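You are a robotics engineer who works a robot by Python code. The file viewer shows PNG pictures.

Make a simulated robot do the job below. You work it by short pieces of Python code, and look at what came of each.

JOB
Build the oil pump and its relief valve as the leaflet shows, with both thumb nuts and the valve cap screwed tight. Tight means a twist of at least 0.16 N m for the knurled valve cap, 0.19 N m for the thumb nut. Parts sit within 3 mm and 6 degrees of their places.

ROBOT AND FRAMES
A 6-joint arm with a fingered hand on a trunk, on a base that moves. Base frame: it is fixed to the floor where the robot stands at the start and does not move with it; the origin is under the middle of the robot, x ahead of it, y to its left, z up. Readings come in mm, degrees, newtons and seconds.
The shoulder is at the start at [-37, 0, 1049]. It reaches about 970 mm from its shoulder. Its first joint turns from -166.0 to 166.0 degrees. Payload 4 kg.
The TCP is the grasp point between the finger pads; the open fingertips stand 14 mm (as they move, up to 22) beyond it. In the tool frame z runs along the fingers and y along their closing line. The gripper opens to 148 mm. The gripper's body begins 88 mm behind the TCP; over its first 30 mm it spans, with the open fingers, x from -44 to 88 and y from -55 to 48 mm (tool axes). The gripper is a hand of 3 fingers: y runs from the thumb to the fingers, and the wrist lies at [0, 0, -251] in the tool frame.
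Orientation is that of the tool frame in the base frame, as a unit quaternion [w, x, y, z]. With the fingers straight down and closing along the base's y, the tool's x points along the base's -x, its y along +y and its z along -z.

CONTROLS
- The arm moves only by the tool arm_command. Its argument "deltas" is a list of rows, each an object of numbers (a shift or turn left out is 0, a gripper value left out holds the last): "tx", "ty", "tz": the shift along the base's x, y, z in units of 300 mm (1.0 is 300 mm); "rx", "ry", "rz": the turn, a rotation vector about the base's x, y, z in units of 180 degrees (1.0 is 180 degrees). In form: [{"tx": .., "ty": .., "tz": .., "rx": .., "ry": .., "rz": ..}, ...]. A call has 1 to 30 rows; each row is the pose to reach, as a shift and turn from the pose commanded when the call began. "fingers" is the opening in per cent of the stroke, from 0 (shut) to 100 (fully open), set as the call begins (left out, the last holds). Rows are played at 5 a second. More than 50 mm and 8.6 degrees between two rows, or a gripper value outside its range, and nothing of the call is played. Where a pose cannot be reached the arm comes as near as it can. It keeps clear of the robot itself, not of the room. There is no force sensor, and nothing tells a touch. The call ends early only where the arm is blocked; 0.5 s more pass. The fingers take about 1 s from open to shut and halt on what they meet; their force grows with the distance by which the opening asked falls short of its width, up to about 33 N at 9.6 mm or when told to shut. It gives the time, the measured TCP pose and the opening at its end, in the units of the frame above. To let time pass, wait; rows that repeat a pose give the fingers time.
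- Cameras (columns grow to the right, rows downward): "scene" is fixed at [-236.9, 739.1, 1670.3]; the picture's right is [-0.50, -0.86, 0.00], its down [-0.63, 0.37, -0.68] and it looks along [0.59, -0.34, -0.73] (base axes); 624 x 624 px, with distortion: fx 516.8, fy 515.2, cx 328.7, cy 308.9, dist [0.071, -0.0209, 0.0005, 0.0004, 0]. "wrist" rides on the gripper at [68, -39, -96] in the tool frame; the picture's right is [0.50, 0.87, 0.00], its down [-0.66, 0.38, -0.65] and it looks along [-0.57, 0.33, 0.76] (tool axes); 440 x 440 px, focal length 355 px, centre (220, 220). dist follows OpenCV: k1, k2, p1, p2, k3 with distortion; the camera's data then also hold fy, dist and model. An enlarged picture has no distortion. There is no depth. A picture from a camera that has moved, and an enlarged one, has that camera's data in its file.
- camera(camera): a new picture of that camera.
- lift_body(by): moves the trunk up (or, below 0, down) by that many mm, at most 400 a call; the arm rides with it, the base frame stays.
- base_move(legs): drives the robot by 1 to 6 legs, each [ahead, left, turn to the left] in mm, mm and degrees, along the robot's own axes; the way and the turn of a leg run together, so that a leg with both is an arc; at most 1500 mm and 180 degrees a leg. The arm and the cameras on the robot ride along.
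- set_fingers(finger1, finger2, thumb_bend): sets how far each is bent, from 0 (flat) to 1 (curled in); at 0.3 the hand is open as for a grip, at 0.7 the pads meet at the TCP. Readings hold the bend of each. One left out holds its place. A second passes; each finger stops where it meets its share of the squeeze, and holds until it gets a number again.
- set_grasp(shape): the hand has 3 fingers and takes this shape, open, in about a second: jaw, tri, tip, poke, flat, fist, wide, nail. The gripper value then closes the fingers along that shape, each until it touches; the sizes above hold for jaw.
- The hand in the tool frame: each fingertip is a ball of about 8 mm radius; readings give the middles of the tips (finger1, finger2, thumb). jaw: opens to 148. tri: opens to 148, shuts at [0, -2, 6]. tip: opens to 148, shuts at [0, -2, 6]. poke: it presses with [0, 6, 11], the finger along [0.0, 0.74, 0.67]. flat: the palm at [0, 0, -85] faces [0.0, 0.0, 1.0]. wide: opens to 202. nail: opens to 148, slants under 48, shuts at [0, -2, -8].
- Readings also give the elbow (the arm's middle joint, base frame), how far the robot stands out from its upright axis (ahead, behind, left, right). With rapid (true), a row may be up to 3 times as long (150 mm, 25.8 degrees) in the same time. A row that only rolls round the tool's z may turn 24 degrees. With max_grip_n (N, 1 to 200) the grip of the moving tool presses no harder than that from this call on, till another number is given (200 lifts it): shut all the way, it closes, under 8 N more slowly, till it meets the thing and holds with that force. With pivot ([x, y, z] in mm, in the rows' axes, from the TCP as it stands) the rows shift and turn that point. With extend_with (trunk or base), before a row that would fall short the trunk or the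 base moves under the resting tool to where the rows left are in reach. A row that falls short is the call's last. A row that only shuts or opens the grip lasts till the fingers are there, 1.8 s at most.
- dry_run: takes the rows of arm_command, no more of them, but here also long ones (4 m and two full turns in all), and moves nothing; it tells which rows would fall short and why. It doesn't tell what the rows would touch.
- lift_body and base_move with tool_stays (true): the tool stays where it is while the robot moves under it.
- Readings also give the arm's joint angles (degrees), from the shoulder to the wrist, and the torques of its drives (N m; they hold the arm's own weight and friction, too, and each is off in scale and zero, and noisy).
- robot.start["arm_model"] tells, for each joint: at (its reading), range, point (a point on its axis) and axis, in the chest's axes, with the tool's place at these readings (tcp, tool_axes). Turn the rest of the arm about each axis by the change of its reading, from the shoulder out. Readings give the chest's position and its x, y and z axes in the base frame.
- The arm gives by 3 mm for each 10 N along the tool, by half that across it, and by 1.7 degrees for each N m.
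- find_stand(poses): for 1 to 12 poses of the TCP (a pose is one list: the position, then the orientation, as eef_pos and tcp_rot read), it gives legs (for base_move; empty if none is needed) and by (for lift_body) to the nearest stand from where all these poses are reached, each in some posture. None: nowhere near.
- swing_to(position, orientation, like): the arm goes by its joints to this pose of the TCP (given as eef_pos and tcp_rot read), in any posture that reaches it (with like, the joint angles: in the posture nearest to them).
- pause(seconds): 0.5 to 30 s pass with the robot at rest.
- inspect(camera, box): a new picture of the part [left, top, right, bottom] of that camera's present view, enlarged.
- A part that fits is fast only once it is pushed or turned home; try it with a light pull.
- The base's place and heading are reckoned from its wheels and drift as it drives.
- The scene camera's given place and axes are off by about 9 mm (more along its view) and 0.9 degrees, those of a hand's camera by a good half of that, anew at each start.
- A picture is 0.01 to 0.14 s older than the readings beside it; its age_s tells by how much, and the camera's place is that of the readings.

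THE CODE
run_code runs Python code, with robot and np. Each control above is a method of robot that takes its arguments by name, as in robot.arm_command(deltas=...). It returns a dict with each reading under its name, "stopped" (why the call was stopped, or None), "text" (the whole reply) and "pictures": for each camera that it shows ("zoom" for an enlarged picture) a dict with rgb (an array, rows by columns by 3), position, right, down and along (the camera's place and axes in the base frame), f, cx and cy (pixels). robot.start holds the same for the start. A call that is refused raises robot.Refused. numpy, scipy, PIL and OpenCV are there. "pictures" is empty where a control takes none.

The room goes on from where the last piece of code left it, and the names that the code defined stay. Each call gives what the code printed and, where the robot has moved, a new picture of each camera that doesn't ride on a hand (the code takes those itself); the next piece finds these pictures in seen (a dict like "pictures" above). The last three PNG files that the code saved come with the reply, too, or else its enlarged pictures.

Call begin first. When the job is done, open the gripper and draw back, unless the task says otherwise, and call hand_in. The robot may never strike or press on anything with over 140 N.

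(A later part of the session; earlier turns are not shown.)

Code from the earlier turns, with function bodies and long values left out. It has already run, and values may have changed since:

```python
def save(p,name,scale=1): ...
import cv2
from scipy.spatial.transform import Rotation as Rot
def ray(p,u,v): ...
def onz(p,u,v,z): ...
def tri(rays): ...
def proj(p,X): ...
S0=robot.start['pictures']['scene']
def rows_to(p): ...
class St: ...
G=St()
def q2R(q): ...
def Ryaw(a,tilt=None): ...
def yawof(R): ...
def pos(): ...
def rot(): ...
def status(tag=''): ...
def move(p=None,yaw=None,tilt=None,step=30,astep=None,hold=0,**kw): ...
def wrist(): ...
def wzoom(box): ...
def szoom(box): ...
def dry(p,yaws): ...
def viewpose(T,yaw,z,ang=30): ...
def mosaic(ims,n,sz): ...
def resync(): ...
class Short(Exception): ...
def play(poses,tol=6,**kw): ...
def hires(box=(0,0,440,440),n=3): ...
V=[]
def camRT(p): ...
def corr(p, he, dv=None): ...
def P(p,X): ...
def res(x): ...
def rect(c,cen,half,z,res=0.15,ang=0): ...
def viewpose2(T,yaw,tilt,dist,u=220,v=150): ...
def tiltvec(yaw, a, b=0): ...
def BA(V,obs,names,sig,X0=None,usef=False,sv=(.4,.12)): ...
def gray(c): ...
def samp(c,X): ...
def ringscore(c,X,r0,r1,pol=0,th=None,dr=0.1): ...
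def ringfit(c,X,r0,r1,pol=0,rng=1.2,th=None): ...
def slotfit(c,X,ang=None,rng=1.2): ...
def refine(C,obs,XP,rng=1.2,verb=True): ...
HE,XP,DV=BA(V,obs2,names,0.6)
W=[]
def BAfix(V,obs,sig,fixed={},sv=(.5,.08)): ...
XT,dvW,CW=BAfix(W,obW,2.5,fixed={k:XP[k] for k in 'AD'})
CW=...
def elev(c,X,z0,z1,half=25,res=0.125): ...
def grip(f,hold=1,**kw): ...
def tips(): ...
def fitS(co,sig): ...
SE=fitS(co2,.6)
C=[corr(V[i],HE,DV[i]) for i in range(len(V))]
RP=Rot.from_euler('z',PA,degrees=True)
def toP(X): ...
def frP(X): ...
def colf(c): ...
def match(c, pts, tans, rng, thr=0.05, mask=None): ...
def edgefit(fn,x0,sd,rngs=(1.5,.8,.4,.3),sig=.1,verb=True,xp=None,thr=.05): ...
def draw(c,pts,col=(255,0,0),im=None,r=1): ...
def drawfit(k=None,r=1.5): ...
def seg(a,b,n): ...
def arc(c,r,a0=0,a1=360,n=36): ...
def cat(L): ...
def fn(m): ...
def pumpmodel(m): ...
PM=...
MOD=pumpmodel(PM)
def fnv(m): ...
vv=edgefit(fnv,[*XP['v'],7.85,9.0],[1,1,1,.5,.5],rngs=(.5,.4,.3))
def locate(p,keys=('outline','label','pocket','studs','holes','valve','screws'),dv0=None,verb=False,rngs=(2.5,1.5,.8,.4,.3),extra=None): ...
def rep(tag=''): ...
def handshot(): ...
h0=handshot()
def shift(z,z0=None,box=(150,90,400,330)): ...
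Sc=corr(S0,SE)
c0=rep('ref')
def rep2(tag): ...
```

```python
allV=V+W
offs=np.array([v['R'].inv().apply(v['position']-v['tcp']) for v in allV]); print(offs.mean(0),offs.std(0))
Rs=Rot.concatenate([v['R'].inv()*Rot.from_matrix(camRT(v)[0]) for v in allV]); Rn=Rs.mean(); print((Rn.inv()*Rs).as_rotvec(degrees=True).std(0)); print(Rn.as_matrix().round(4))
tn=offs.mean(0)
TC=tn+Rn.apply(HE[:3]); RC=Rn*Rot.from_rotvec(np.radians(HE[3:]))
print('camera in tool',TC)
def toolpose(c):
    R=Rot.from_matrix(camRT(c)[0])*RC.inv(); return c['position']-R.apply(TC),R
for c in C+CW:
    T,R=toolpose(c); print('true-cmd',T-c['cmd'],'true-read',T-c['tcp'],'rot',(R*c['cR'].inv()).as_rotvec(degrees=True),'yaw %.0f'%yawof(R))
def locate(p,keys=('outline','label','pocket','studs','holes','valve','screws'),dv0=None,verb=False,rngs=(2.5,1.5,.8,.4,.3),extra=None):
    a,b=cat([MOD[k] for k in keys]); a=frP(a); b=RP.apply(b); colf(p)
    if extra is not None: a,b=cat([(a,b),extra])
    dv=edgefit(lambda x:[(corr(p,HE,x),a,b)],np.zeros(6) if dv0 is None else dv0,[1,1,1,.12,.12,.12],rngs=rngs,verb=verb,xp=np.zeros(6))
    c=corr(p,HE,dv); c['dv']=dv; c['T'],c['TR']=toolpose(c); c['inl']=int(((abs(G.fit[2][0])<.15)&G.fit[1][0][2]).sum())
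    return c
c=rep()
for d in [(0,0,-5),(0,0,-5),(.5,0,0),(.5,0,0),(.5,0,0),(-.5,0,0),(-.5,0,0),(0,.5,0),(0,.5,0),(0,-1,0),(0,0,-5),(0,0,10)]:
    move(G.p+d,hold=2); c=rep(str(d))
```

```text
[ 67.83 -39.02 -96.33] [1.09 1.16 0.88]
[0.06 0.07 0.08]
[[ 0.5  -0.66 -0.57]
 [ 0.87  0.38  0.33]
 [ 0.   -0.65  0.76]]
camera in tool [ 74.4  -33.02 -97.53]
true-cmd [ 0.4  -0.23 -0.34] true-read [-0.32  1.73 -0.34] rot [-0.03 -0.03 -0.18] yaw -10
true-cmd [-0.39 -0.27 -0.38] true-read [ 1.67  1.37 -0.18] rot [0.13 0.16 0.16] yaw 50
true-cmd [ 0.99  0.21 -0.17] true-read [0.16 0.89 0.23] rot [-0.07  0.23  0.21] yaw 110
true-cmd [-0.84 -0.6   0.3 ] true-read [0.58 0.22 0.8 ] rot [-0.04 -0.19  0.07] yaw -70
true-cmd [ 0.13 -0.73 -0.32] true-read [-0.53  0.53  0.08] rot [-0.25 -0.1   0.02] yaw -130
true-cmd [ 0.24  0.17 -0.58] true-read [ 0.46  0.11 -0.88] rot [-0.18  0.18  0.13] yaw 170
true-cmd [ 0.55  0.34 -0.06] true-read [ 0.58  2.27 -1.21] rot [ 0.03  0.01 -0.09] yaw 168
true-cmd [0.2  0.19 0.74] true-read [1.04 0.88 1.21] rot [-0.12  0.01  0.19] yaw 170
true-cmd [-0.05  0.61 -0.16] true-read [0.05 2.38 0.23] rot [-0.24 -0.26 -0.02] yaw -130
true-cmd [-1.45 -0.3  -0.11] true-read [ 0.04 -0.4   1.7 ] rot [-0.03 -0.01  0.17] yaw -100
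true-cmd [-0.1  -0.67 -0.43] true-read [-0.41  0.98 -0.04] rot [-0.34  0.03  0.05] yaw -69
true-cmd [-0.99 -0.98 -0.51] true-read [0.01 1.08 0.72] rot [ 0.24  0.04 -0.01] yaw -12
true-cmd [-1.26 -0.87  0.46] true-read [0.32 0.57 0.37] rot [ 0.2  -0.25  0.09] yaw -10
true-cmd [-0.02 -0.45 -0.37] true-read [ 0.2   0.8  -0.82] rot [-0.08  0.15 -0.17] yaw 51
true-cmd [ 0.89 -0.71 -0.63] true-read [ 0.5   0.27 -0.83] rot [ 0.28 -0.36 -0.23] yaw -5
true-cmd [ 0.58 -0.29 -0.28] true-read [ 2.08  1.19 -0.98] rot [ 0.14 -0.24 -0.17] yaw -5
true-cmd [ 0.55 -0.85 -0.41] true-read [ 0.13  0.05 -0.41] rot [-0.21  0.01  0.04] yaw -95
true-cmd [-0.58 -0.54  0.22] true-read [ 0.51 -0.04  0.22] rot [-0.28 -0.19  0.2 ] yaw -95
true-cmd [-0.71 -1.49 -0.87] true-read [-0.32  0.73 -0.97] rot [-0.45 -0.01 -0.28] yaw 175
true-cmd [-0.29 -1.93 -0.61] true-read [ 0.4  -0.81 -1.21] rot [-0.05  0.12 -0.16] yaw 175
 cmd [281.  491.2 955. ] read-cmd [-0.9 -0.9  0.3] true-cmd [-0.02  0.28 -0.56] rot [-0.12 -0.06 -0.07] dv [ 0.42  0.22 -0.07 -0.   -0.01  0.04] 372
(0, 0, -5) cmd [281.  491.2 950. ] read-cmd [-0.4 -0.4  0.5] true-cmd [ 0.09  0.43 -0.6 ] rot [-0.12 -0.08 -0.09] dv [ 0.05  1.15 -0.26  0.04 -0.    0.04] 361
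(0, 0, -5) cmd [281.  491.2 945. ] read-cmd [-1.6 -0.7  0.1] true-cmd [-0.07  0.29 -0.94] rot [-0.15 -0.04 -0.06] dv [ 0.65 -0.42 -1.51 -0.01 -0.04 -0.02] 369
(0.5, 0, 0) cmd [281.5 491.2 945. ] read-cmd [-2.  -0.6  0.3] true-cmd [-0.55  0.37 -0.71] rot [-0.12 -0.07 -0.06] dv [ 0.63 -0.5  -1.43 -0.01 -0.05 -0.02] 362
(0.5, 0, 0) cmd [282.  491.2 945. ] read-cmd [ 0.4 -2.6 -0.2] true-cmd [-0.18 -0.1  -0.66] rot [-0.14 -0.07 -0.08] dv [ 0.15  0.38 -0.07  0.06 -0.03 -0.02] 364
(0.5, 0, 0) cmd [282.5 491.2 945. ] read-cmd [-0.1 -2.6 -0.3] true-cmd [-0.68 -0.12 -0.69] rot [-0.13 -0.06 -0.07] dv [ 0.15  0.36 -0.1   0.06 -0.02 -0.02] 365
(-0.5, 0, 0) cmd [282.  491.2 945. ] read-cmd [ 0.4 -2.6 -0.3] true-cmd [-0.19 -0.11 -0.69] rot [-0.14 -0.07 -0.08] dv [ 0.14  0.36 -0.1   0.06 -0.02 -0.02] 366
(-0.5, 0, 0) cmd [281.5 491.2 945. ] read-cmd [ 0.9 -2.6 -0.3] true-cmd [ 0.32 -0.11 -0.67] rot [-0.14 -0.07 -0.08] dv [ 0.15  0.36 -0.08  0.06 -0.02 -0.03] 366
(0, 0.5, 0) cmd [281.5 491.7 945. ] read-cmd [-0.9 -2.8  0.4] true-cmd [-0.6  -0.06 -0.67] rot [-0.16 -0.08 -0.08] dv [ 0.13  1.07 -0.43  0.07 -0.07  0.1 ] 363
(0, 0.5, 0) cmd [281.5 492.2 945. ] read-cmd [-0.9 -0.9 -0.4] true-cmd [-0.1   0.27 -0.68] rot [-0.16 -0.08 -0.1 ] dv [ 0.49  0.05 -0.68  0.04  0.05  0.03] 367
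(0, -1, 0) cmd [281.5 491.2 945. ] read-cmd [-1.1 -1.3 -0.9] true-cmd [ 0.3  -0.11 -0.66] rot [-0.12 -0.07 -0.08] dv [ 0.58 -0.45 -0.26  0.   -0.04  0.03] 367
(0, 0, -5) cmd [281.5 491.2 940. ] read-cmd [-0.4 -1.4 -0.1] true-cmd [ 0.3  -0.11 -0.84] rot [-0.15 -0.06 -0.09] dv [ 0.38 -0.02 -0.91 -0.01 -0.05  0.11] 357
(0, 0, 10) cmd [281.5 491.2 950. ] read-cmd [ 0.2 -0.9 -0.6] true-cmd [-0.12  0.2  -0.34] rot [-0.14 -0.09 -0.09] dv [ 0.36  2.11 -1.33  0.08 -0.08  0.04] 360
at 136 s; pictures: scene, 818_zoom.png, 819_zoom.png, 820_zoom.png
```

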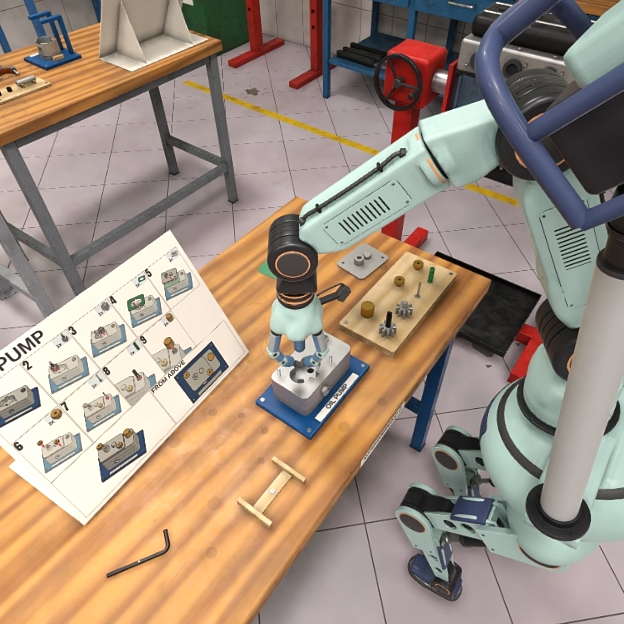

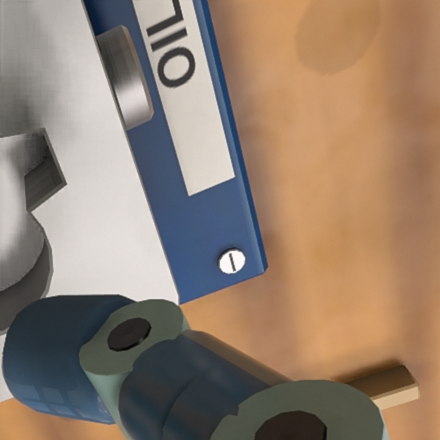

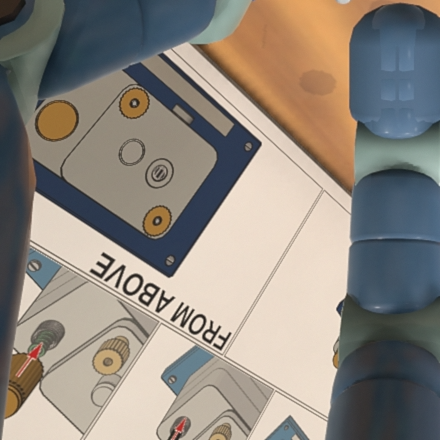

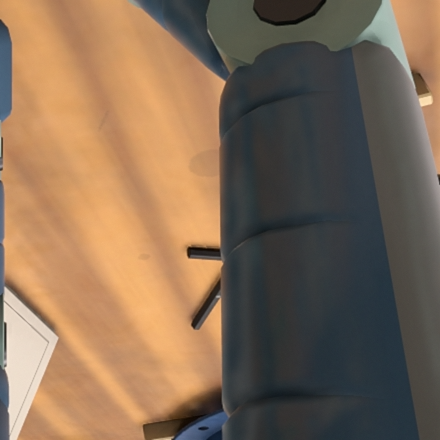

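```python
def nopic(): save(np.zeros((8,8,3),np.uint8),'a.png')
for c in CW: colf(c)
XG={}
for n,cs in (('dt',[0,3,4,5]),('it',[0,1,2,3,4,5])):
    x=edgefit(lambda m:[(CW[i],*arc(m[:3],m[3],n=60)) for i in cs],[XT[n][0]+(.4 if n=='dt' else 0),XT[n][1],863,11.2],[1,1,2,.5],rngs=(1.5,1,.5,.3)); XG[n]=x[:3]
ims=[rect(CW[i],XG[n],22,XG[n][2],0.1) for n,i in (('dt',0),('dt',3),('it',1),('it',5))]
save(np.hstack(ims),'a.png')
```

```text
x [319.03 259.89 862.93  11.17] sd [0.04 0.03 0.07 0.03] inl [30, 32, 24, 15] / [60, 60, 60, 60]
x [347.96 196.14 863.22  11.16] sd [0.03 0.02 0.05 0.02] inl [33, 40, 39, 32, 42, 36] / [60, 60, 60, 60, 60, 60]
at 136 s; pictures: a.png
```

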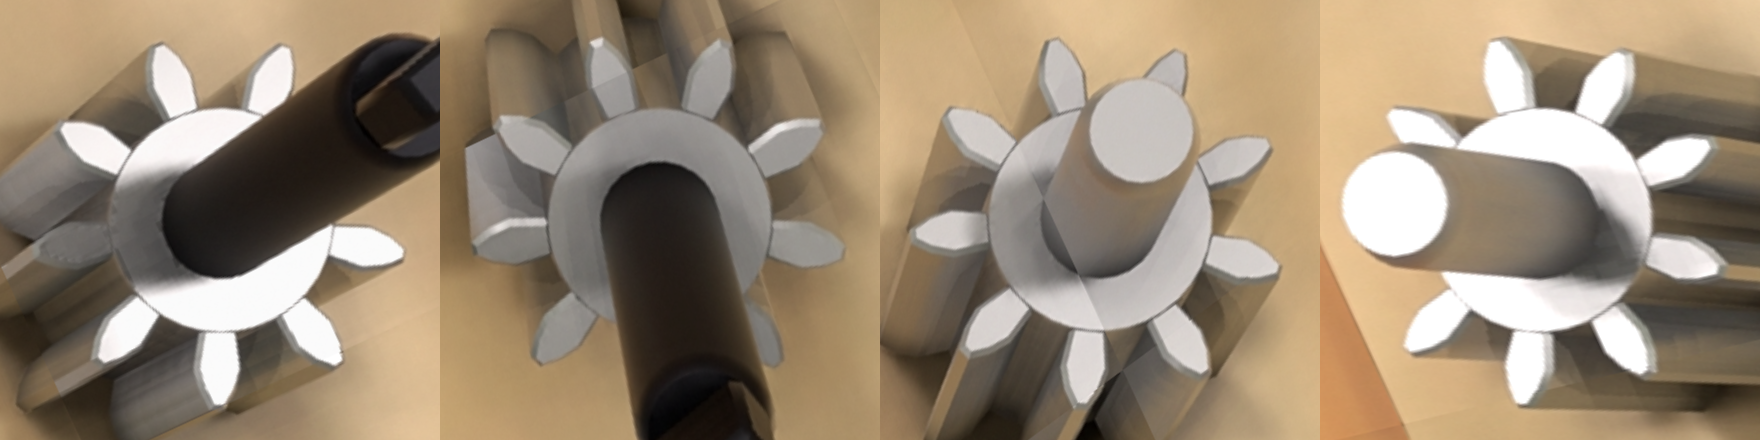

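```python
def gearmodel():
    L=[arc([0,0,0],11.17,n=54)]
    poly=[(11.6,1.45),(14.3,2.0),(16.5,1.45),(18.3,0.45)]
    for k in range(9):
        Rz=Rot.from_euler('z',40*k,degrees=True)
        for s in(-1,1):
            for a,b in zip(poly[:-1],poly[1:]):
                p,t=seg([a[0],s*a[1],0],[b[0],s*b[1],0],2); L.append((Rz.apply(p),Rz.apply(t)))
    return cat(L)
GM=gearmodel()
def place(M,X,R): return R.apply(M[0])+X,R.apply(M[1])
def Rz(a): return Rot.from_euler('z',a,degrees=True)
GA={}
for n,cs,a0 in (('dt',[0,3,4,5],-10.5),('it',[0,1,2,3,4,5],-15)):
    x=edgefit(lambda m:[(CW[i],*place(GM,m[:3],Rz(m[3]))) for i in cs],[*XG[n],a0],[1,1,1,3],rngs=(.8,.5,.3)); XG[n]=x[:3]; GA[n]=x[3]
im=V[0]['rgb']; src=np.float32([[338,295],[458,287],[476,370],[347,377]])*1760/520
Hm=cv2.getPerspectiveTransform(src,np.float32([[640,400],[0,400],[0,0],[640,0]])); save(cv2.warpPerspective(im,Hm,(640,400)),'a.png')
```

```text
x [319.09 259.89 863.01 -10.59] sd [0.02 0.02 0.03 0.07] inl [111, 96, 79, 46] / [162, 162, 162, 162]
x [348.   196.13 863.28 -15.6 ] sd [0.02 0.01 0.02 0.05] inl [117, 126, 86, 81, 103, 114] / [162, 162, 162, 162, 162, 162]
at 136 s; pictures: a.png
```

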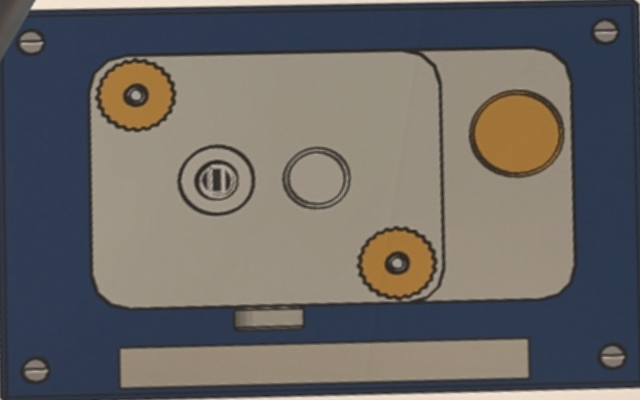

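```python
def cmdcam(p,dv=np.zeros(6)):
    # camera from the commanded pose, plus a correction about the TCP
    R=Rot.from_rotvec(np.radians(dv[3:]))*p['cR']; T=p['cmd']+dv[:3]; M=(R*RC).as_matrix()
    q=dict(p); q.update(position=T+R.apply(TC),right=M[:,0],down=M[:,1],along=M[:,2],T=T,TR=R,dv=np.array(dv)); return q
def locate2(p,pts,rngs=(2,1.2,.7,.4,.3),sd=(1,1,1,.2,.2,.2),verb=False,dv0=None):
    colf(p); dv=edgefit(lambda x:[(cmdcam(p,x),*pts)],np.zeros(6) if dv0 is None else dv0,sd,rngs=rngs,verb=verb,xp=np.zeros(6))
    c=cmdcam(p,dv); c['inl']=int(((abs(G.fit[2][0])<.15)&G.fit[1][0][2]).sum()); return c
def pumppts(keys=('outline','label','pocket','studs','holes','valve','screws')):
    a,b=cat([MOD[k] for k in keys]); return frP(a),RP.apply(b)
move([280.5,491.2,990],fingers=25.); move([319.1,259.9,980],yaw=75); move([319.1,259.9,935],hold=1); status()
c=locate2(hires((0,0,440,440),2),place(GM,XG['dt'],Rz(GA['dt'])),verb=True); print(c['T'])
move([319.1-c['dv'][0],259.9-c['dv'][1],893.5],step=12,hold=1); status()
c=locate2(hires((0,0,440,440),2),place(GM,XG['dt'],Rz(GA['dt'])),verb=True); print(c['T'],tips())
def sc_at(X,half=52):
    u=P(Sc,np.array(X,float)); z=szoom([u[0]-half,u[1]-half,u[0]-half+2*half,u[1]-half+2*half]); colf(z); return corr(z,SE)
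def pair(a,b,name='a.png',sz=700): save(mosaic([a,b],2,sz),name)
pair(drawfit()[0],sc_at(G.p))
```

```text
t 139.5 pos [318.9 258.7 935.1] err [-0.2 -1.2  0.1] yaw 74.9 rerr [-0.07  0.09 -0.11] w 37.9 q7 -137.9 
x [ 0.01 -0.13 -1.11 -0.02  0.02 -0.19] sd [0.23 0.28 0.48 0.19 0.18 0.11] inl [99] / [162]
[319.11 259.77 933.89]
 t 140.8 pos [320.6 259.2 892.9] err [ 1.51 -0.83 -0.6 ] yaw 74.9 rerr [-0.07  0.09 -0.11] w 37.9 q7 -137.8 
x [ 0.41 -0.09 -1.1  -0.01  0.02 -0.12] sd [0.1  0.22 0.37 0.18 0.17 0.11] inl [105] / [162]
[319.5  259.94 892.4 ] [[ 23.6  13.5   5.4]
 [-22.8  12.9   6.5]
 [ -0.8 -26.8   6.3]]
at 141 s; pictures: scene, a.png
```

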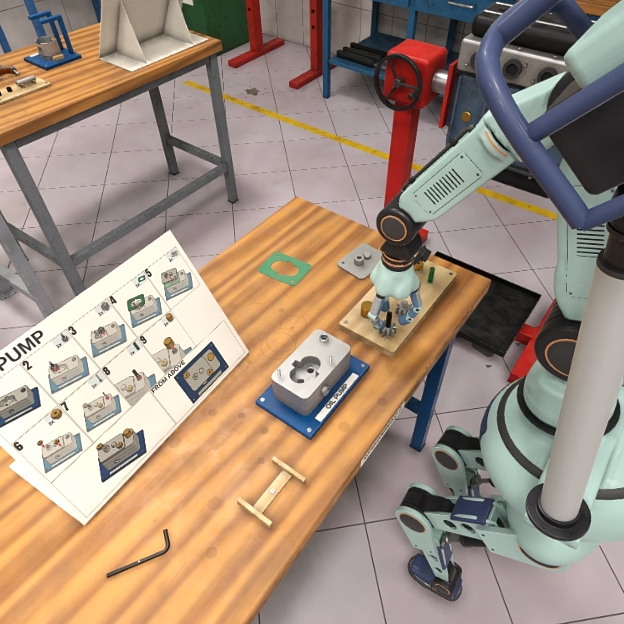

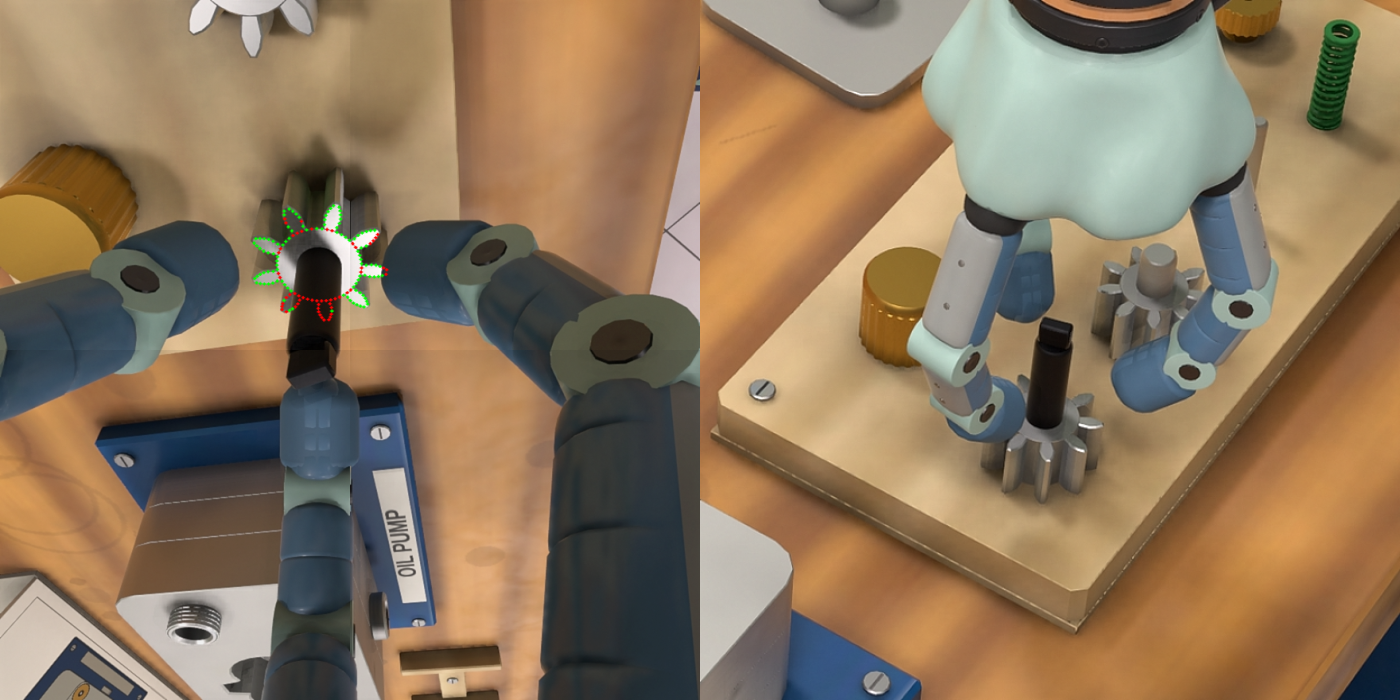

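```python
grip(0,hold=3,max_grip_n=15); status(); print(tips())
z1=sc_at(G.p)
move(G.p+[0,0,8],step=4); move(G.p+[0,0,32],step=8,hold=1); status(); print(tips())
z2=sc_at(G.p-[0,0,25]); w=hires((110,50,330,270),2)
save(mosaic([z1,z2,w],3,560),'a.png')
```

```text
t 142.6 pos [320.4 259.2 892.9] err [ 1.31 -0.83 -0.6 ] yaw 74.9 rerr [-0.07  0.09 -0.11] w 6.5 q7 -137.8 
[[  9.8   5.2   6. ]
 [-10.3   5.7   5.5]
 [  0.1 -10.5   6.4]]
 t 144.7 pos [317.6 258.  934.1] err [-1.49 -2.03  0.6 ] yaw 74.9 rerr [-0.07  0.09 -0.11] w 6.6 q7 -137.9 
[[  9.3   6.2   6.3]
 [-11.4   7.2   5.1]
 [ -0.3  -9.1   5.5]]
at 145 s; pictures: scene, a.png
```

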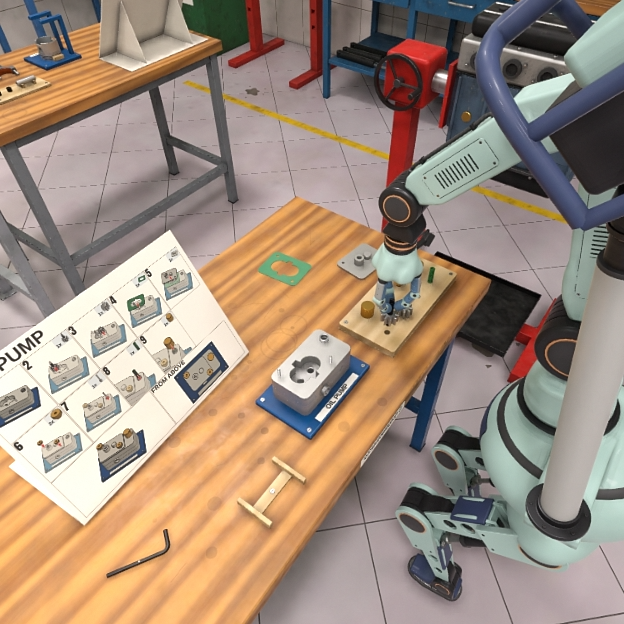

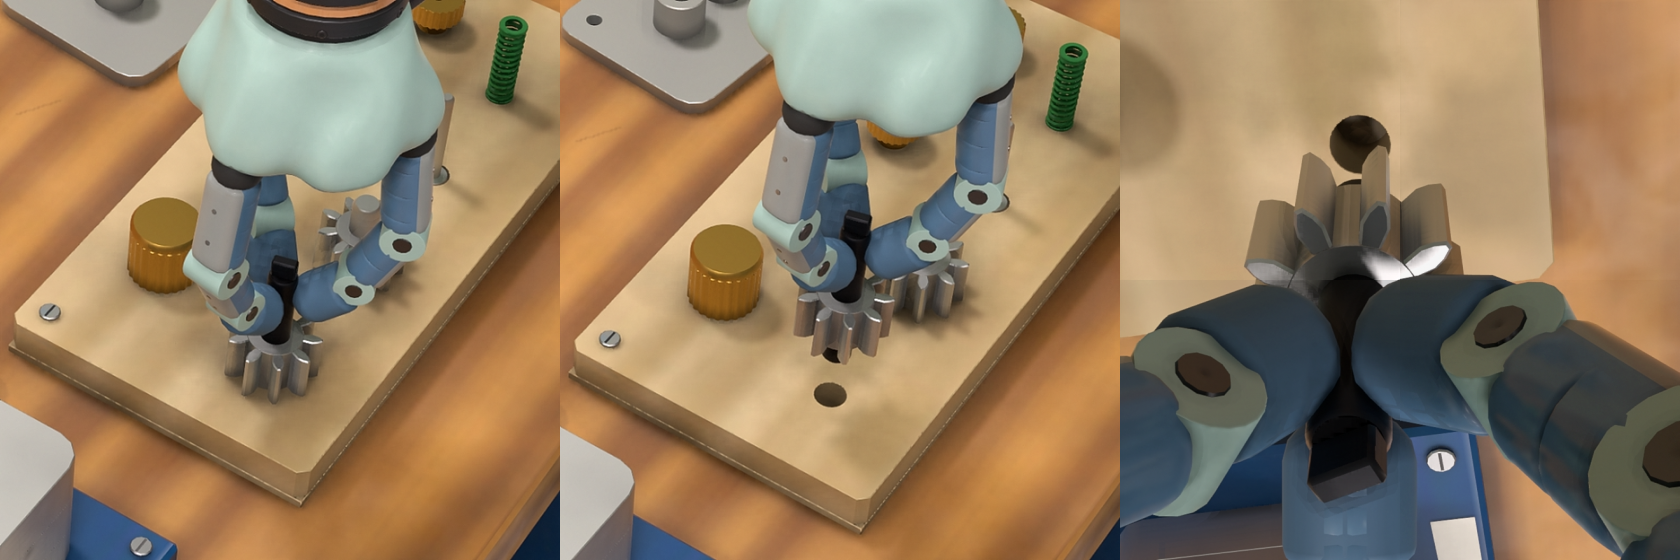

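```python
TP=[(11.2,1.8),(14.3,2.45),(16.5,1.95),(18.85,0.7)]
def gear_inside(q,th,up,dn):
    r=np.hypot(q[...,0],q[...,1]); a=(np.arctan2(q[...,1],q[...,0])+np.radians(20))%np.radians(40)-np.radians(20)
    u=r*np.cos(a); w=abs(r*np.sin(a)); z=q[...,2]
    body=(z<-.1)&(z>-th+.1)&((r<11.0)|((u<18.5)&(w<np.interp(u,*zip(*TP))-.3)))
    return body|((r<5.8)&(z<up)&(z>-th-dn))
def visible(c,pts,X,R,inside):
    d=c['position']-pts; d/=np.linalg.norm(d,axis=1,keepdims=True)
    s=np.arange(.8,60,.5); q=pts[:,None]+s[None,:,None]*d[:,None]
    q=R.inv().apply((q-X).reshape(-1,3)).reshape(q.shape); return ~inside(q).any(1)
def nofinger(c,pts,k=4):
    if 'fm' not in c:
        im=c['rgb'].astype(int); m=((im[...,2]>im[...,0]*1.12+4)|((im[...,1]>im[...,0]*1.03+2)&(im[...,2]>im[...,0]*.8)&(im[...,1]>im[...,2]*1.04))).astype(np.uint8)
        m=cv2.morphologyEx(m,cv2.MORPH_OPEN,np.ones((7,7),np.uint8)); c['fm']=cv2.dilate(m,np.ones((2*k+1,2*k+1),np.uint8))
    uv=P(c,pts).astype(int); H,W_=c['fm'].shape
    return c['fm'][uv[:,1].clip(0,H-1),uv[:,0].clip(0,W_-1)]==0
def sil(c,X,R,r,z0,z1,n=10):
    d=R.inv().apply(c['position']-X); D=np.hypot(d[0],d[1]); a=np.arctan2(d[1],d[0]); b=np.arccos(min(r/D,1))
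    L=[seg([r*np.cos(t),r*np.sin(t),z0],[r*np.cos(t),r*np.sin(t),z1],n) for t in(a+b,a-b)]
    return cat(L)
def gearpts(c,X,R,th,up,dn):
    L=[GM]
    for k in range(9):
        for s in(-1,1):
            p,t=seg([18.85,s*.7,-2],[18.85,s*.7,-th+2],4); L.append((Rz(40*k).apply(p),t))
            for a,b in zip(TP[1:-1],TP[2:]):
                p,t=seg([a[0],s*a[1],-th+.5],[b[0],s*b[1],-th+.5],2); L.append((Rz(40*k).apply(p),Rz(40*k).apply(t)))
    L+=[sil(c,X,R,6,2,up-2,12),sil(c,X,R,6,-th-dn+1.5,-th,8),arc([0,0,-th-dn+1],6,n=30),arc([0,0,0],6,n=30)]
    return place(cat(L),X,R)
def poseR(m): return Rot.from_rotvec(np.radians([m[3],m[4],0]))*Rz(m[5])
def fitgear(cams,x0,up,sd=(2,2,2,2,2,3,1,2),rngs=(2,1.2,.7,.4,.3)):
    x=np.array(x0,float)
    for rg in (rngs[:2],rngs[2:]):
        ms=[]
        for c in cams:
            p,_=gearpts(c,x[:3],poseR(x),x[6],up,x[7]); ms.append(visible(c,p,x[:3],poseR(x),lambda q:gear_inside(q,x[6],up,x[7]))&nofinger(c,p))
        x=edgefit(lambda m:[(c,*gearpts(c,m[:3],poseR(m),m[6],up,m[7]),k) for c,k in zip(cams,ms)],x,sd,rngs=rg,xp=x0,verb=rg[-1]==rngs[-1])
    return x
move([319.1,259.9,985]); move([280.5,491.2,985],yaw=60,step=25); move([280.5,491.2,966],hold=2); status()
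cw=locate2(hires((80,0,360,280),2),pumppts()); print(cw['dv'],cw['inl'])
cs=sc_at(G.p-[0,0,50])
x=fitgear([cw,cs],[*(cw['T']-[0,0,29.4]),0,0,-25.6,21,16],35)
pair(*drawfit(r=1.2),sz=760)
```

```text
t 148.7 pos [280.2 489.8 966.5] err [-0.3 -1.4  0.5] yaw 60.2 rerr [0.2  0.11 0.16] w 6.9 q7 -88.4 
[-0.11  0.05  0.09  0.16 -0.04  0.13] 286
x [279.32 493.6  936.56   0.59  -1.42 -25.07  21.8   14.08] sd [0.04 0.03 0.07 0.14 0.16 0.11 0.13 0.17] inl [91, 85] / [406, 406]
at 149 s; pictures: scene, a.png
```

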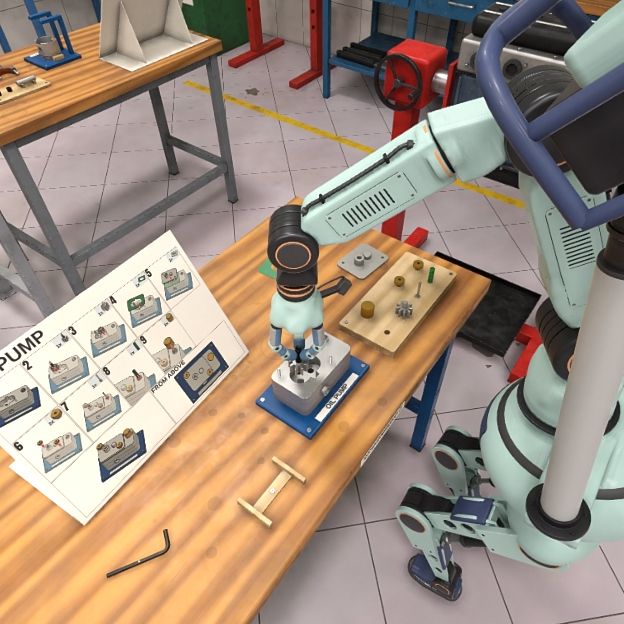

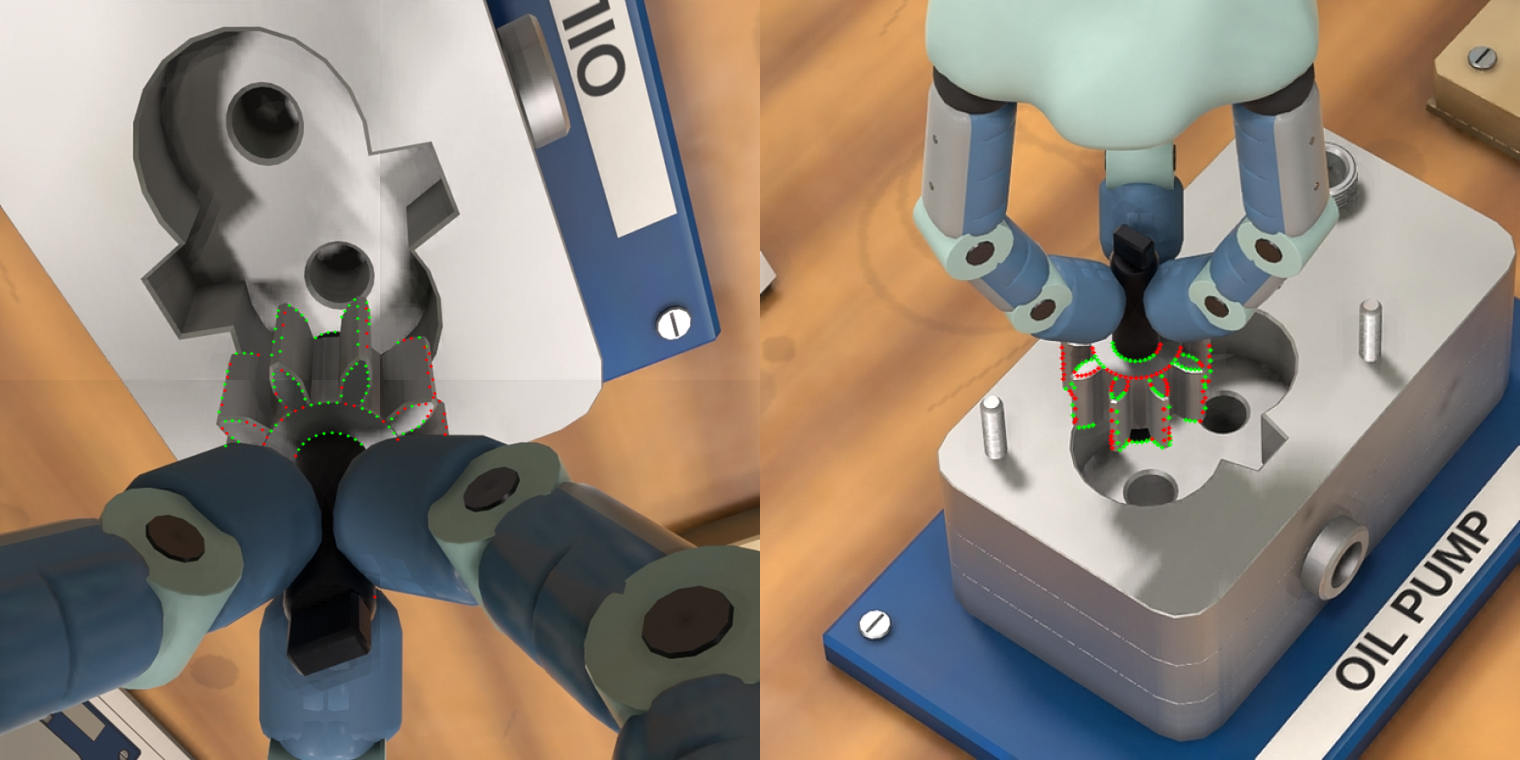

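```python
def fitgear(cams,x0,up,top=None,sd=(2,2,2,2,2,3,.3,1),rngs=(2,1.2,.7,.4,.3),verb=True):
    x=np.array(x0,float)
    def extra(c,m):
        R=poseR(m); return place(top(c,m[:3],R),m[:3],R)
    for rg in (rngs[:2],rngs[2:]):
        ms=[]
        for c in cams:
            p,_=gearpts(c,x[:3],poseR(x),x[6],up,x[7]); ms.append(visible(c,p,x[:3],poseR(x),lambda q:gear_inside(q,x[6],up,x[7]))&nofinger(c,p))
        x=edgefit(lambda m:[(c,*gearpts(c,m[:3],poseR(m),m[6],up,m[7]),k) for c,k in zip(cams,ms)]+([(c,*extra(c,m)) for c in cams] if top else []),x,sd,rngs=rg,xp=x0,verb=verb and rg[-1]==rngs[-1])
    return x
topD=lambda c,X,R:sil(c,X,R,6,29.5,34,10)
x=fitgear([cw,cs],x,35,topD,rngs=(1,.8,.6,.4,.3))
def crop(im,c,X,half):
    u=P(c,np.array(X,float)); h=int(half*c['f']/((np.array(X)-c['position'])@c['along']))
    im=np.pad(im,((600,600),(600,600),(0,0))); return im[int(u[1])+600-h:int(u[1])+600+h,int(u[0])+600-h:int(u[0])+600+h]
def showfit(cams,X,half,sz=640,name='a.png',r=1.0):
    its,M,e=G.fit; out=[]
    for c in cams:
        u=P(c,np.array(X,float)); h=half*c['f']/((np.array(X)-c['position'])@c['along']); k=sz/(2*h)
        A=np.array([[k,0,-(u[0]-h)*k+(k-1)/2],[0,k,-(u[1]-h)*k+(k-1)/2]]); q=dict(c); q.update(f=c['f']*k,cx=(c['cx']-u[0]+h)*k,cy=(c['cy']-u[1]+h)*k)
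        im=cv2.warpAffine(c['rgb'],A,(sz,sz),flags=cv2.INTER_CUBIC)
        im=(255*(im/255.)**.75).astype(np.uint8)
        for it,m,a in zip(its,M,e):
            if it[0]['rgb'] is c['rgb']:
                good=(abs(a)<.2)&m[2]; vis=it[3] if len(it)>3 and it[3] is not None else np.ones(len(a),bool)
                draw(q,it[1][good],(0,255,0),im,r); draw(q,it[1][~good&vis],(255,0,0),im,r)
        out.append(im)
    save(np.hstack(out),name)
showfit([cw,cs],x[:3]+[0,0,5],36)
```

```text
x [279.28 493.58 936.61   0.74  -1.61 -25.04  21.9   14.08] sd [0.03 0.03 0.06 0.1  0.09 0.11 0.12 0.17] inl [92, 86, 14, 9] / [406, 406, 20, 20]
at 149 s; pictures: a.png
```

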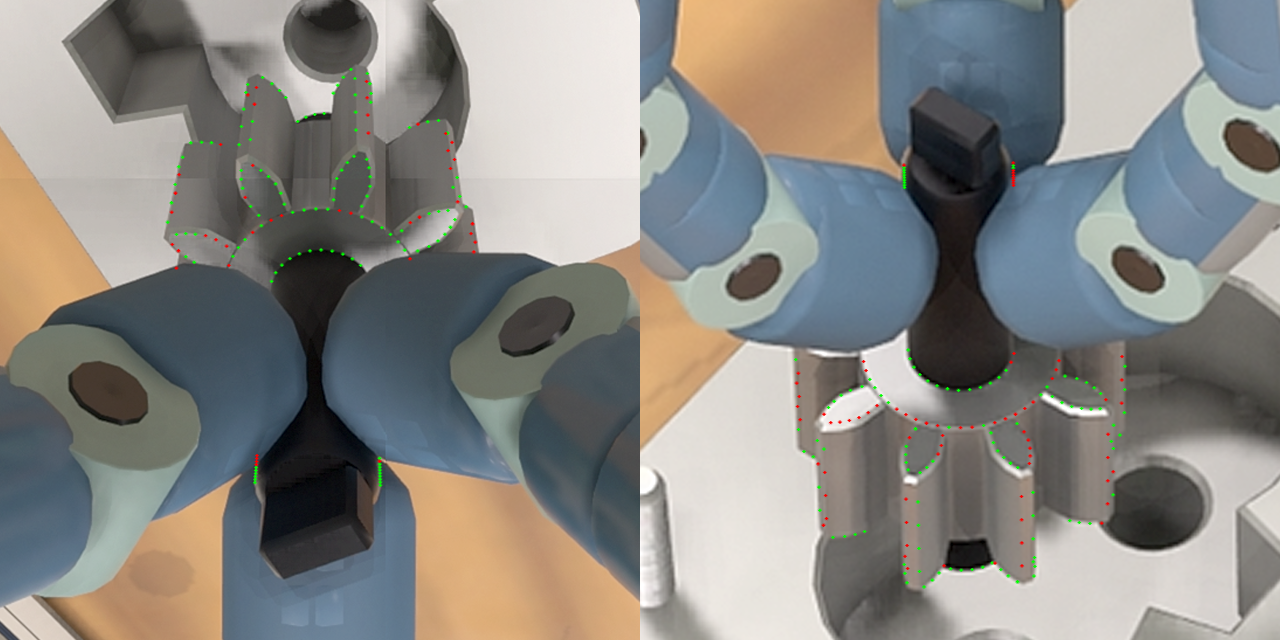

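```python
def goto_part(X,tilt,Xt,dyaw=0,**kw):
    # move so that the held point X (leaning by tilt, deg about x,y) comes upright to Xt
    t=np.array([-tilt[0],-tilt[1],0.]); Q=Rz(dyaw)*Rot.from_rotvec(np.radians(t))
    p=np.array(Xt,float)+Q.apply(G.p-np.array(X)); tl=Rz(dyaw).apply(G.tilt+t)
    kw.setdefault('hold',2); kw.setdefault('step',8)
    return move(p,yaw=G.yaw+dyaw,tilt=tl,**kw)
H1=XP['h1'][:2];H2=XP['h2'][:2]
def look(box=(80,0,360,280),keys=('outline','label','pocket','studs','holes','valve','screws'),dz=45,n=2):
    cw=locate2(hires(box,n),pumppts(keys)); print('dv',cw['dv'],cw['inl']); return cw,sc_at(G.p-[0,0,dz])
goto_part(x[:3],x[3:5],[*H1,917],dyaw=-.5); status()
cw,cs=look(); x=fitgear([cw,cs],[*H1,917,0,0,-25.6,21.9,14],35,topD); print(x[:2]-H1)
showfit([cw,cs],x[:3]+[0,0,0],40,sz=520)
```

```text
t 149.7 pos [281.2 487.9 945.8] err [-1.31 -1.32 -0.57] yaw 59.5 rerr [-0.09  0.03 -0.01] w 6.9 q7 -89.5 
dv [-0.06  0.25 -0.61  0.   -0.01  0.15] 260
x [280.56 491.3  916.42  -0.2   -0.04 -25.46  21.92  14.22] sd [0.03 0.03 0.06 0.09 0.09 0.1  0.1  0.16] inl [94, 93, 15, 12] / [406, 406, 20, 20]
[0.07 0.06]
at 150 s; pictures: scene, a.png
```

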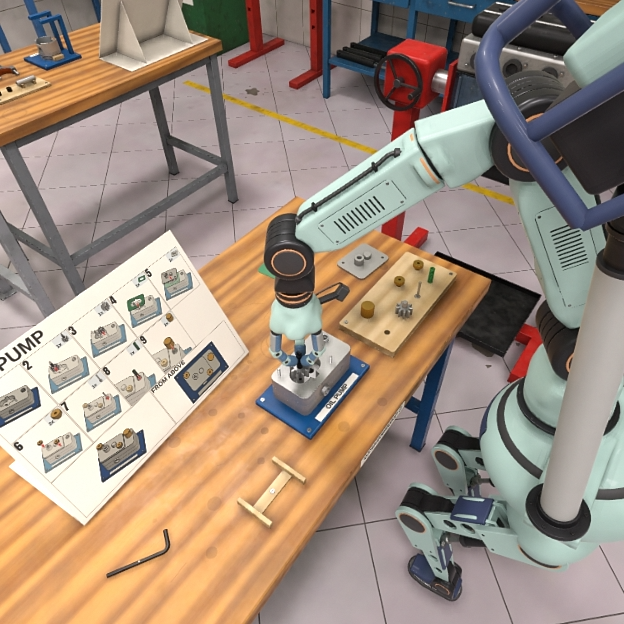

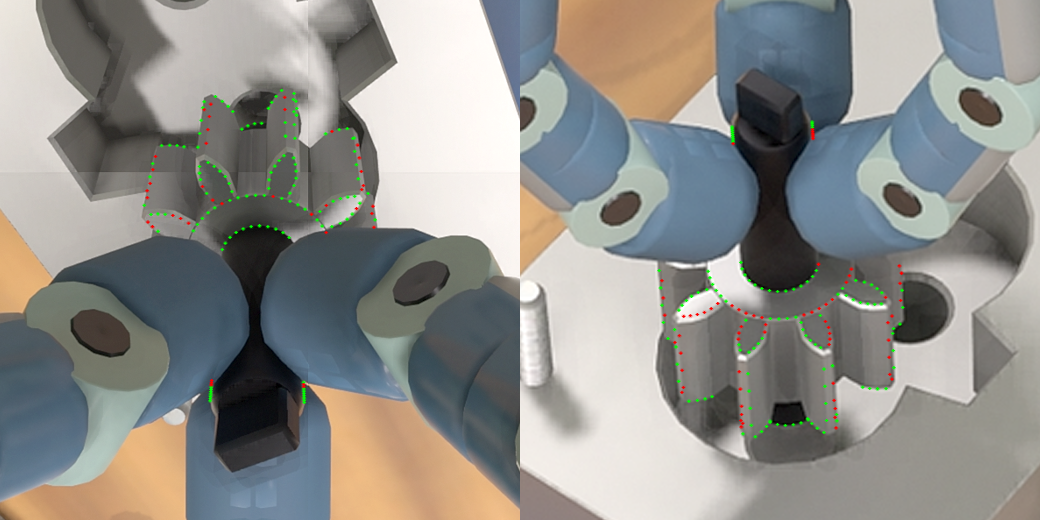

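```python
def topfit(cams,X,ang,sd=(1,1,2,1,1,3),rngs=(1.5,1,.6,.4,.3)):
    M=cat([GM,arc([0,0,0],6,n=30)]); x0=[*X,0,0,ang]; ms=[]
    for c in cams:
        p,_=place(M,np.array(X),Rz(ang)); ms.append(visible(c,p,np.array(X),Rz(ang),lambda q:gear_inside(q,22,G.up,14))&nofinger(c,p))
    return edgefit(lambda m:[(c,*place(M,m[:3],poseR(m)),k) for c,k in zip(cams,ms)],x0,sd,rngs=rngs)
G.up=35; zt=x[2]
for dz in (-8,-8):
    move(G.p+[0,0,dz],step=2,hold=1); zt+=dz; status()
    cw,cs=look(); y=topfit([cw,cs],[*H1,zt],-25.5); print(y[:2]-H1,y[2]-zt)
    if abs(y[2]-zt)>1.2: break
else:
    move(G.p+[0,0,891.3-y[2]],step=2,hold=1); zt=891.3; status()
    cw,cs=look(); y=topfit([cw,cs],[*H1,zt],-25.5); print(y[:2]-H1,y[2]-zt)
showfit([cw,cs],y[:3],40,sz=520)
```

```text
t 150.8 pos [283.  489.2 938.4] err [ 0.49 -0.02  0.03] yaw 59.6 rerr [ 0.07 -0.01  0.09] w 7.2 q7 -89.5 
dv [ 0.19  0.56 -0.42  0.05 -0.02  0.15] 276
x [280.65 491.51 908.74  -0.49   0.13 -24.92] sd [0.05 0.06 0.07 0.55 0.48 0.22] inl [61, 47] / [192, 192]
[0.16 0.27] 0.32243118522558234
 t 151.9 pos [282.2 488.  929.4] err [-0.31 -1.22 -0.97] yaw 59.7 rerr [-0.14  0.14  0.15] w 7.3 q7 -89.4 
dv [ 0.13  0.78 -0.72 -0.03  0.01  0.13] 276
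x [280.54 491.75 900.49  -0.35   0.09 -25.06] sd [0.05 0.06 0.08 0.55 0.49 0.22] inl [62, 42] / [192, 192]
[0.06 0.52] 0.06754961326691955
 t 153.6 pos [282.  487.6 920.9] err [-0.51 -1.62 -0.28] yaw 59.7 rerr [0.11 0.15 0.14] w 6.1 q7 -89.3 
dv [-0.28  0.2  -0.59  0.02 -0.01  0.16] 288
x [280.09 491.46 891.22  -0.42  -0.28 -25.43] sd [0.05 0.06 0.08 0.6  0.52 0.25] inl [54, 39] / [192, 192]
[-0.4   0.22] -0.07898712248129414
at 154 s; pictures: scene, a.png
```

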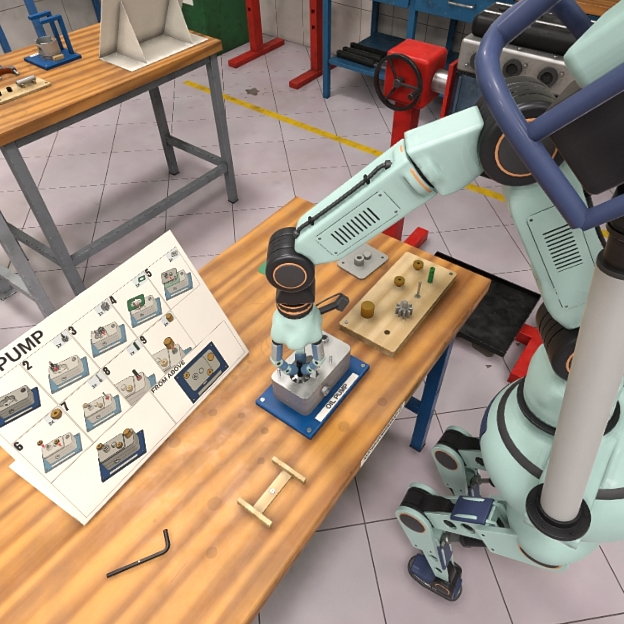

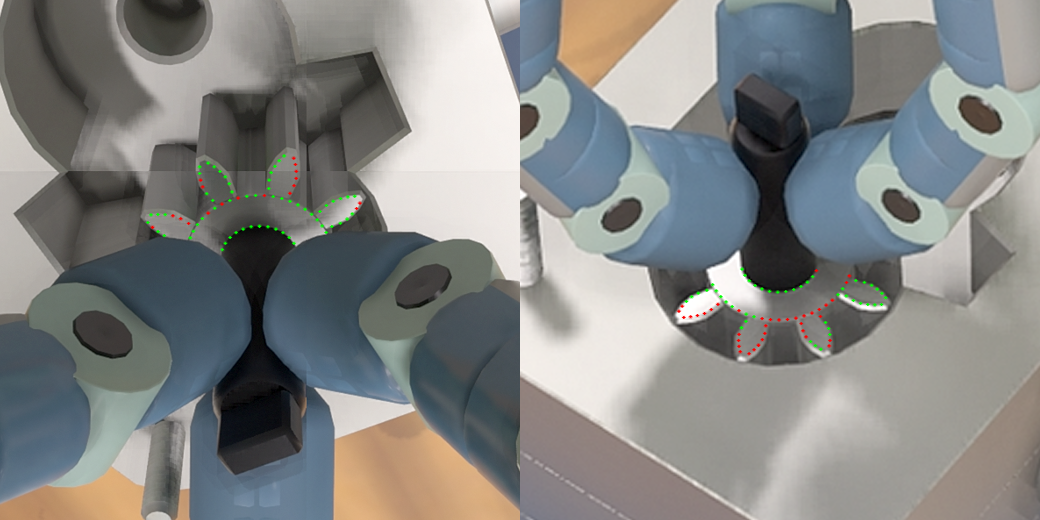

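```python
move(G.p+[0,0,-1],hold=1); grip(22,hold=2); move(G.p+[0,0,45],step=12,hold=1); status()
cw,cs=look(dz=70); y=topfit([cw,cs],[*H1,891],-25.5); print(y[:2]-H1); GD=y.copy()
move([300,420,985],tilt=[0,0,0],yaw=45); move([348,196.1,975],yaw=34,fingers=25.); move([348,196.1,915],hold=1); status()
c=locate2(hires((80,0,360,280),2),place(GM,XG['it'],Rz(GA['it'])),verb=True); print(c['T'])
move([348-c['dv'][0],196.1-c['dv'][1],879.0-c['dv'][2]],step=10,hold=1); status()
c=locate2(hires((80,0,360,280),2),place(GM,XG['it'],Rz(GA['it'])),verb=True); print(c['T'],tips())
pair(c,sc_at(G.p),sz=520)
```

```text
t 157.0 pos [281.6 487.4 966.1] err [-0.91 -1.82  0.92] yaw 59.7 rerr [0.17 0.05 0.14] w 34.1 q7 -89.6 
dv [-0.53 -0.69  0.06  0.17 -0.06  0.19] 332
x [280.31 491.11 890.89   0.5   -0.01 -25.49] sd [0.03 0.03 0.05 0.31 0.27 0.11] inl [128, 91] / [192, 192]
[-0.18 -0.12]
 t 160.8 pos [348.6 194.9 914.4] err [ 0.6 -1.2 -0.6] yaw 34.1 rerr [0.   0.   0.08] w 37.9 q7 -112.7 
x [ 0.59 -0.23 -0.57  0.04  0.01 -0.05] sd [0.18 0.21 0.38 0.18 0.18 0.1 ] inl [134] / [162]
[348.59 195.87 914.43]
 t 162.0 pos [346.6 194.1 879.3] err [-0.81 -2.23 -0.27] yaw 34.1 rerr [0.   0.   0.08] w 37.9 q7 -113.2 
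x [ 0.57 -0.85 -1.13  0.01  0.01 -0.06] sd [0.12 0.19 0.32 0.17 0.17 0.11] inl [134] / [162]
[347.98 195.47 878.44] [[ 22.6  13.7   6.5]
 [-23.3  13.7   5.9]
 [  0.5 -26.4   5.1]]
at 162 s; pictures: scene, a.png
```

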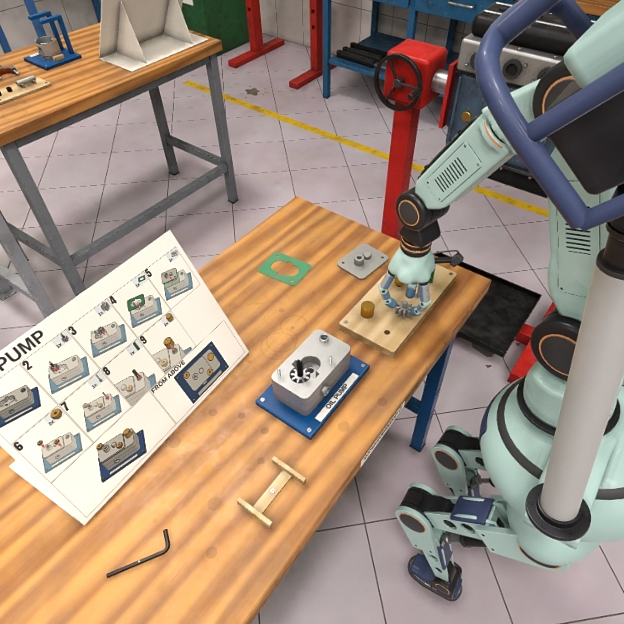

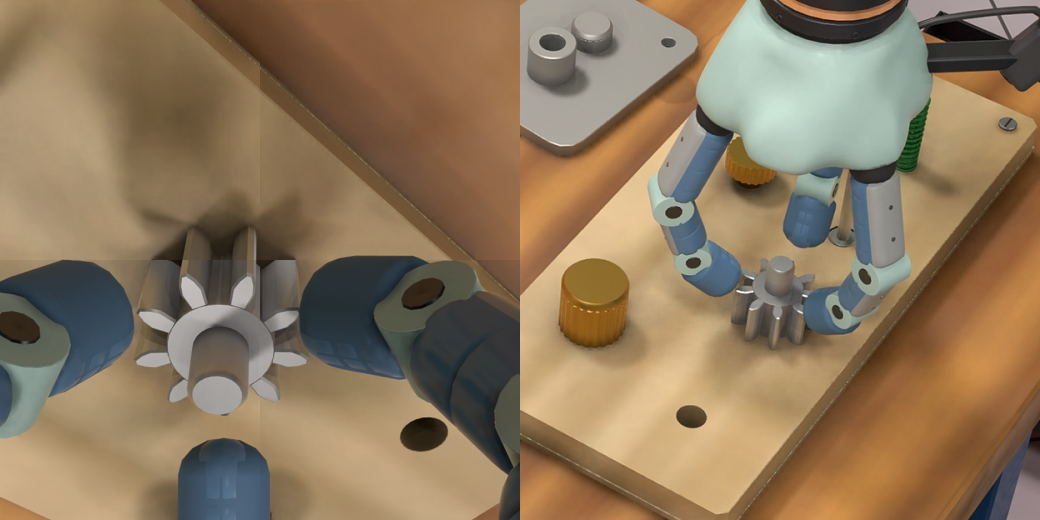

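```python
move(G.p+[0,.7,0],hold=1)
grip(0,hold=3,max_grip_n=15); status(); print(tips())
move(G.p+[0,0,8],step=4); move(G.p+[0,0,32],step=8,hold=1); status(); print(tips())
z2=sc_at(G.p-[0,0,25]); save(z2,'b.png',.7)
move([348,196.1,990]); move([*H2,990],yaw=24,step=25); move([*H2,952],hold=2); status()
cw,cs=look(keys=('outline','label','studs','valve','screws','holes'),dz=35)
topI=lambda c,X,R:cat([arc([0,0,15],4.85,n=30),sil(c,X,R,6,11,13.5,4)])
G.up=15
x=fitgear([cw,cs],[*(cw['T']-[0,0,15.2]),0,0,-25.6,21.9,14],15,topI,rngs=(3,2,1,.5,.3))
showfit([cw,cs],x[:3]+[0,0,-5],36,sz=560)
```

```text
t 164.5 pos [347.9 194.8 878.3] err [ 0.49 -2.23 -1.27] yaw 34.1 rerr [ 0.03 -0.11  0.08] w 6.6 q7 -113.0 
[[  9.4   6.6   6.4]
 [-11.2   6.3   6.3]
 [  0.9 -11.    6.1]]
 t 166.6 pos [347.9 196.4 917.8] err [ 0.49 -0.63 -1.77] yaw 34.1 rerr [ 0.03 -0.11  0.08] w 6.6 q7 -112.3 
[[  8.7   5.3   6.4]
 [-10.8   5.1   5.6]
 [  0.9 -11.    6.1]]
 t 171.4 pos [293.1 460.  951.3] err [-0.59 -2.14 -0.7 ] yaw 24.2 rerr [ 0.02 -0.11  0.24] w 6.6 q7 -56.0 
dv [ 0.02 -0.56 -0.69  0.04 -0.12  0.17] 201
x [294.25 462.16 935.92   0.01  -0.98 -27.62  21.76  14.23] sd [0.05 0.04 0.1  0.14 0.18 0.17 0.14 0.2 ] inl [51, 53, 20, 15] / [406, 406, 38, 38]
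at 171 s; pictures: scene, b.png, a.png
```

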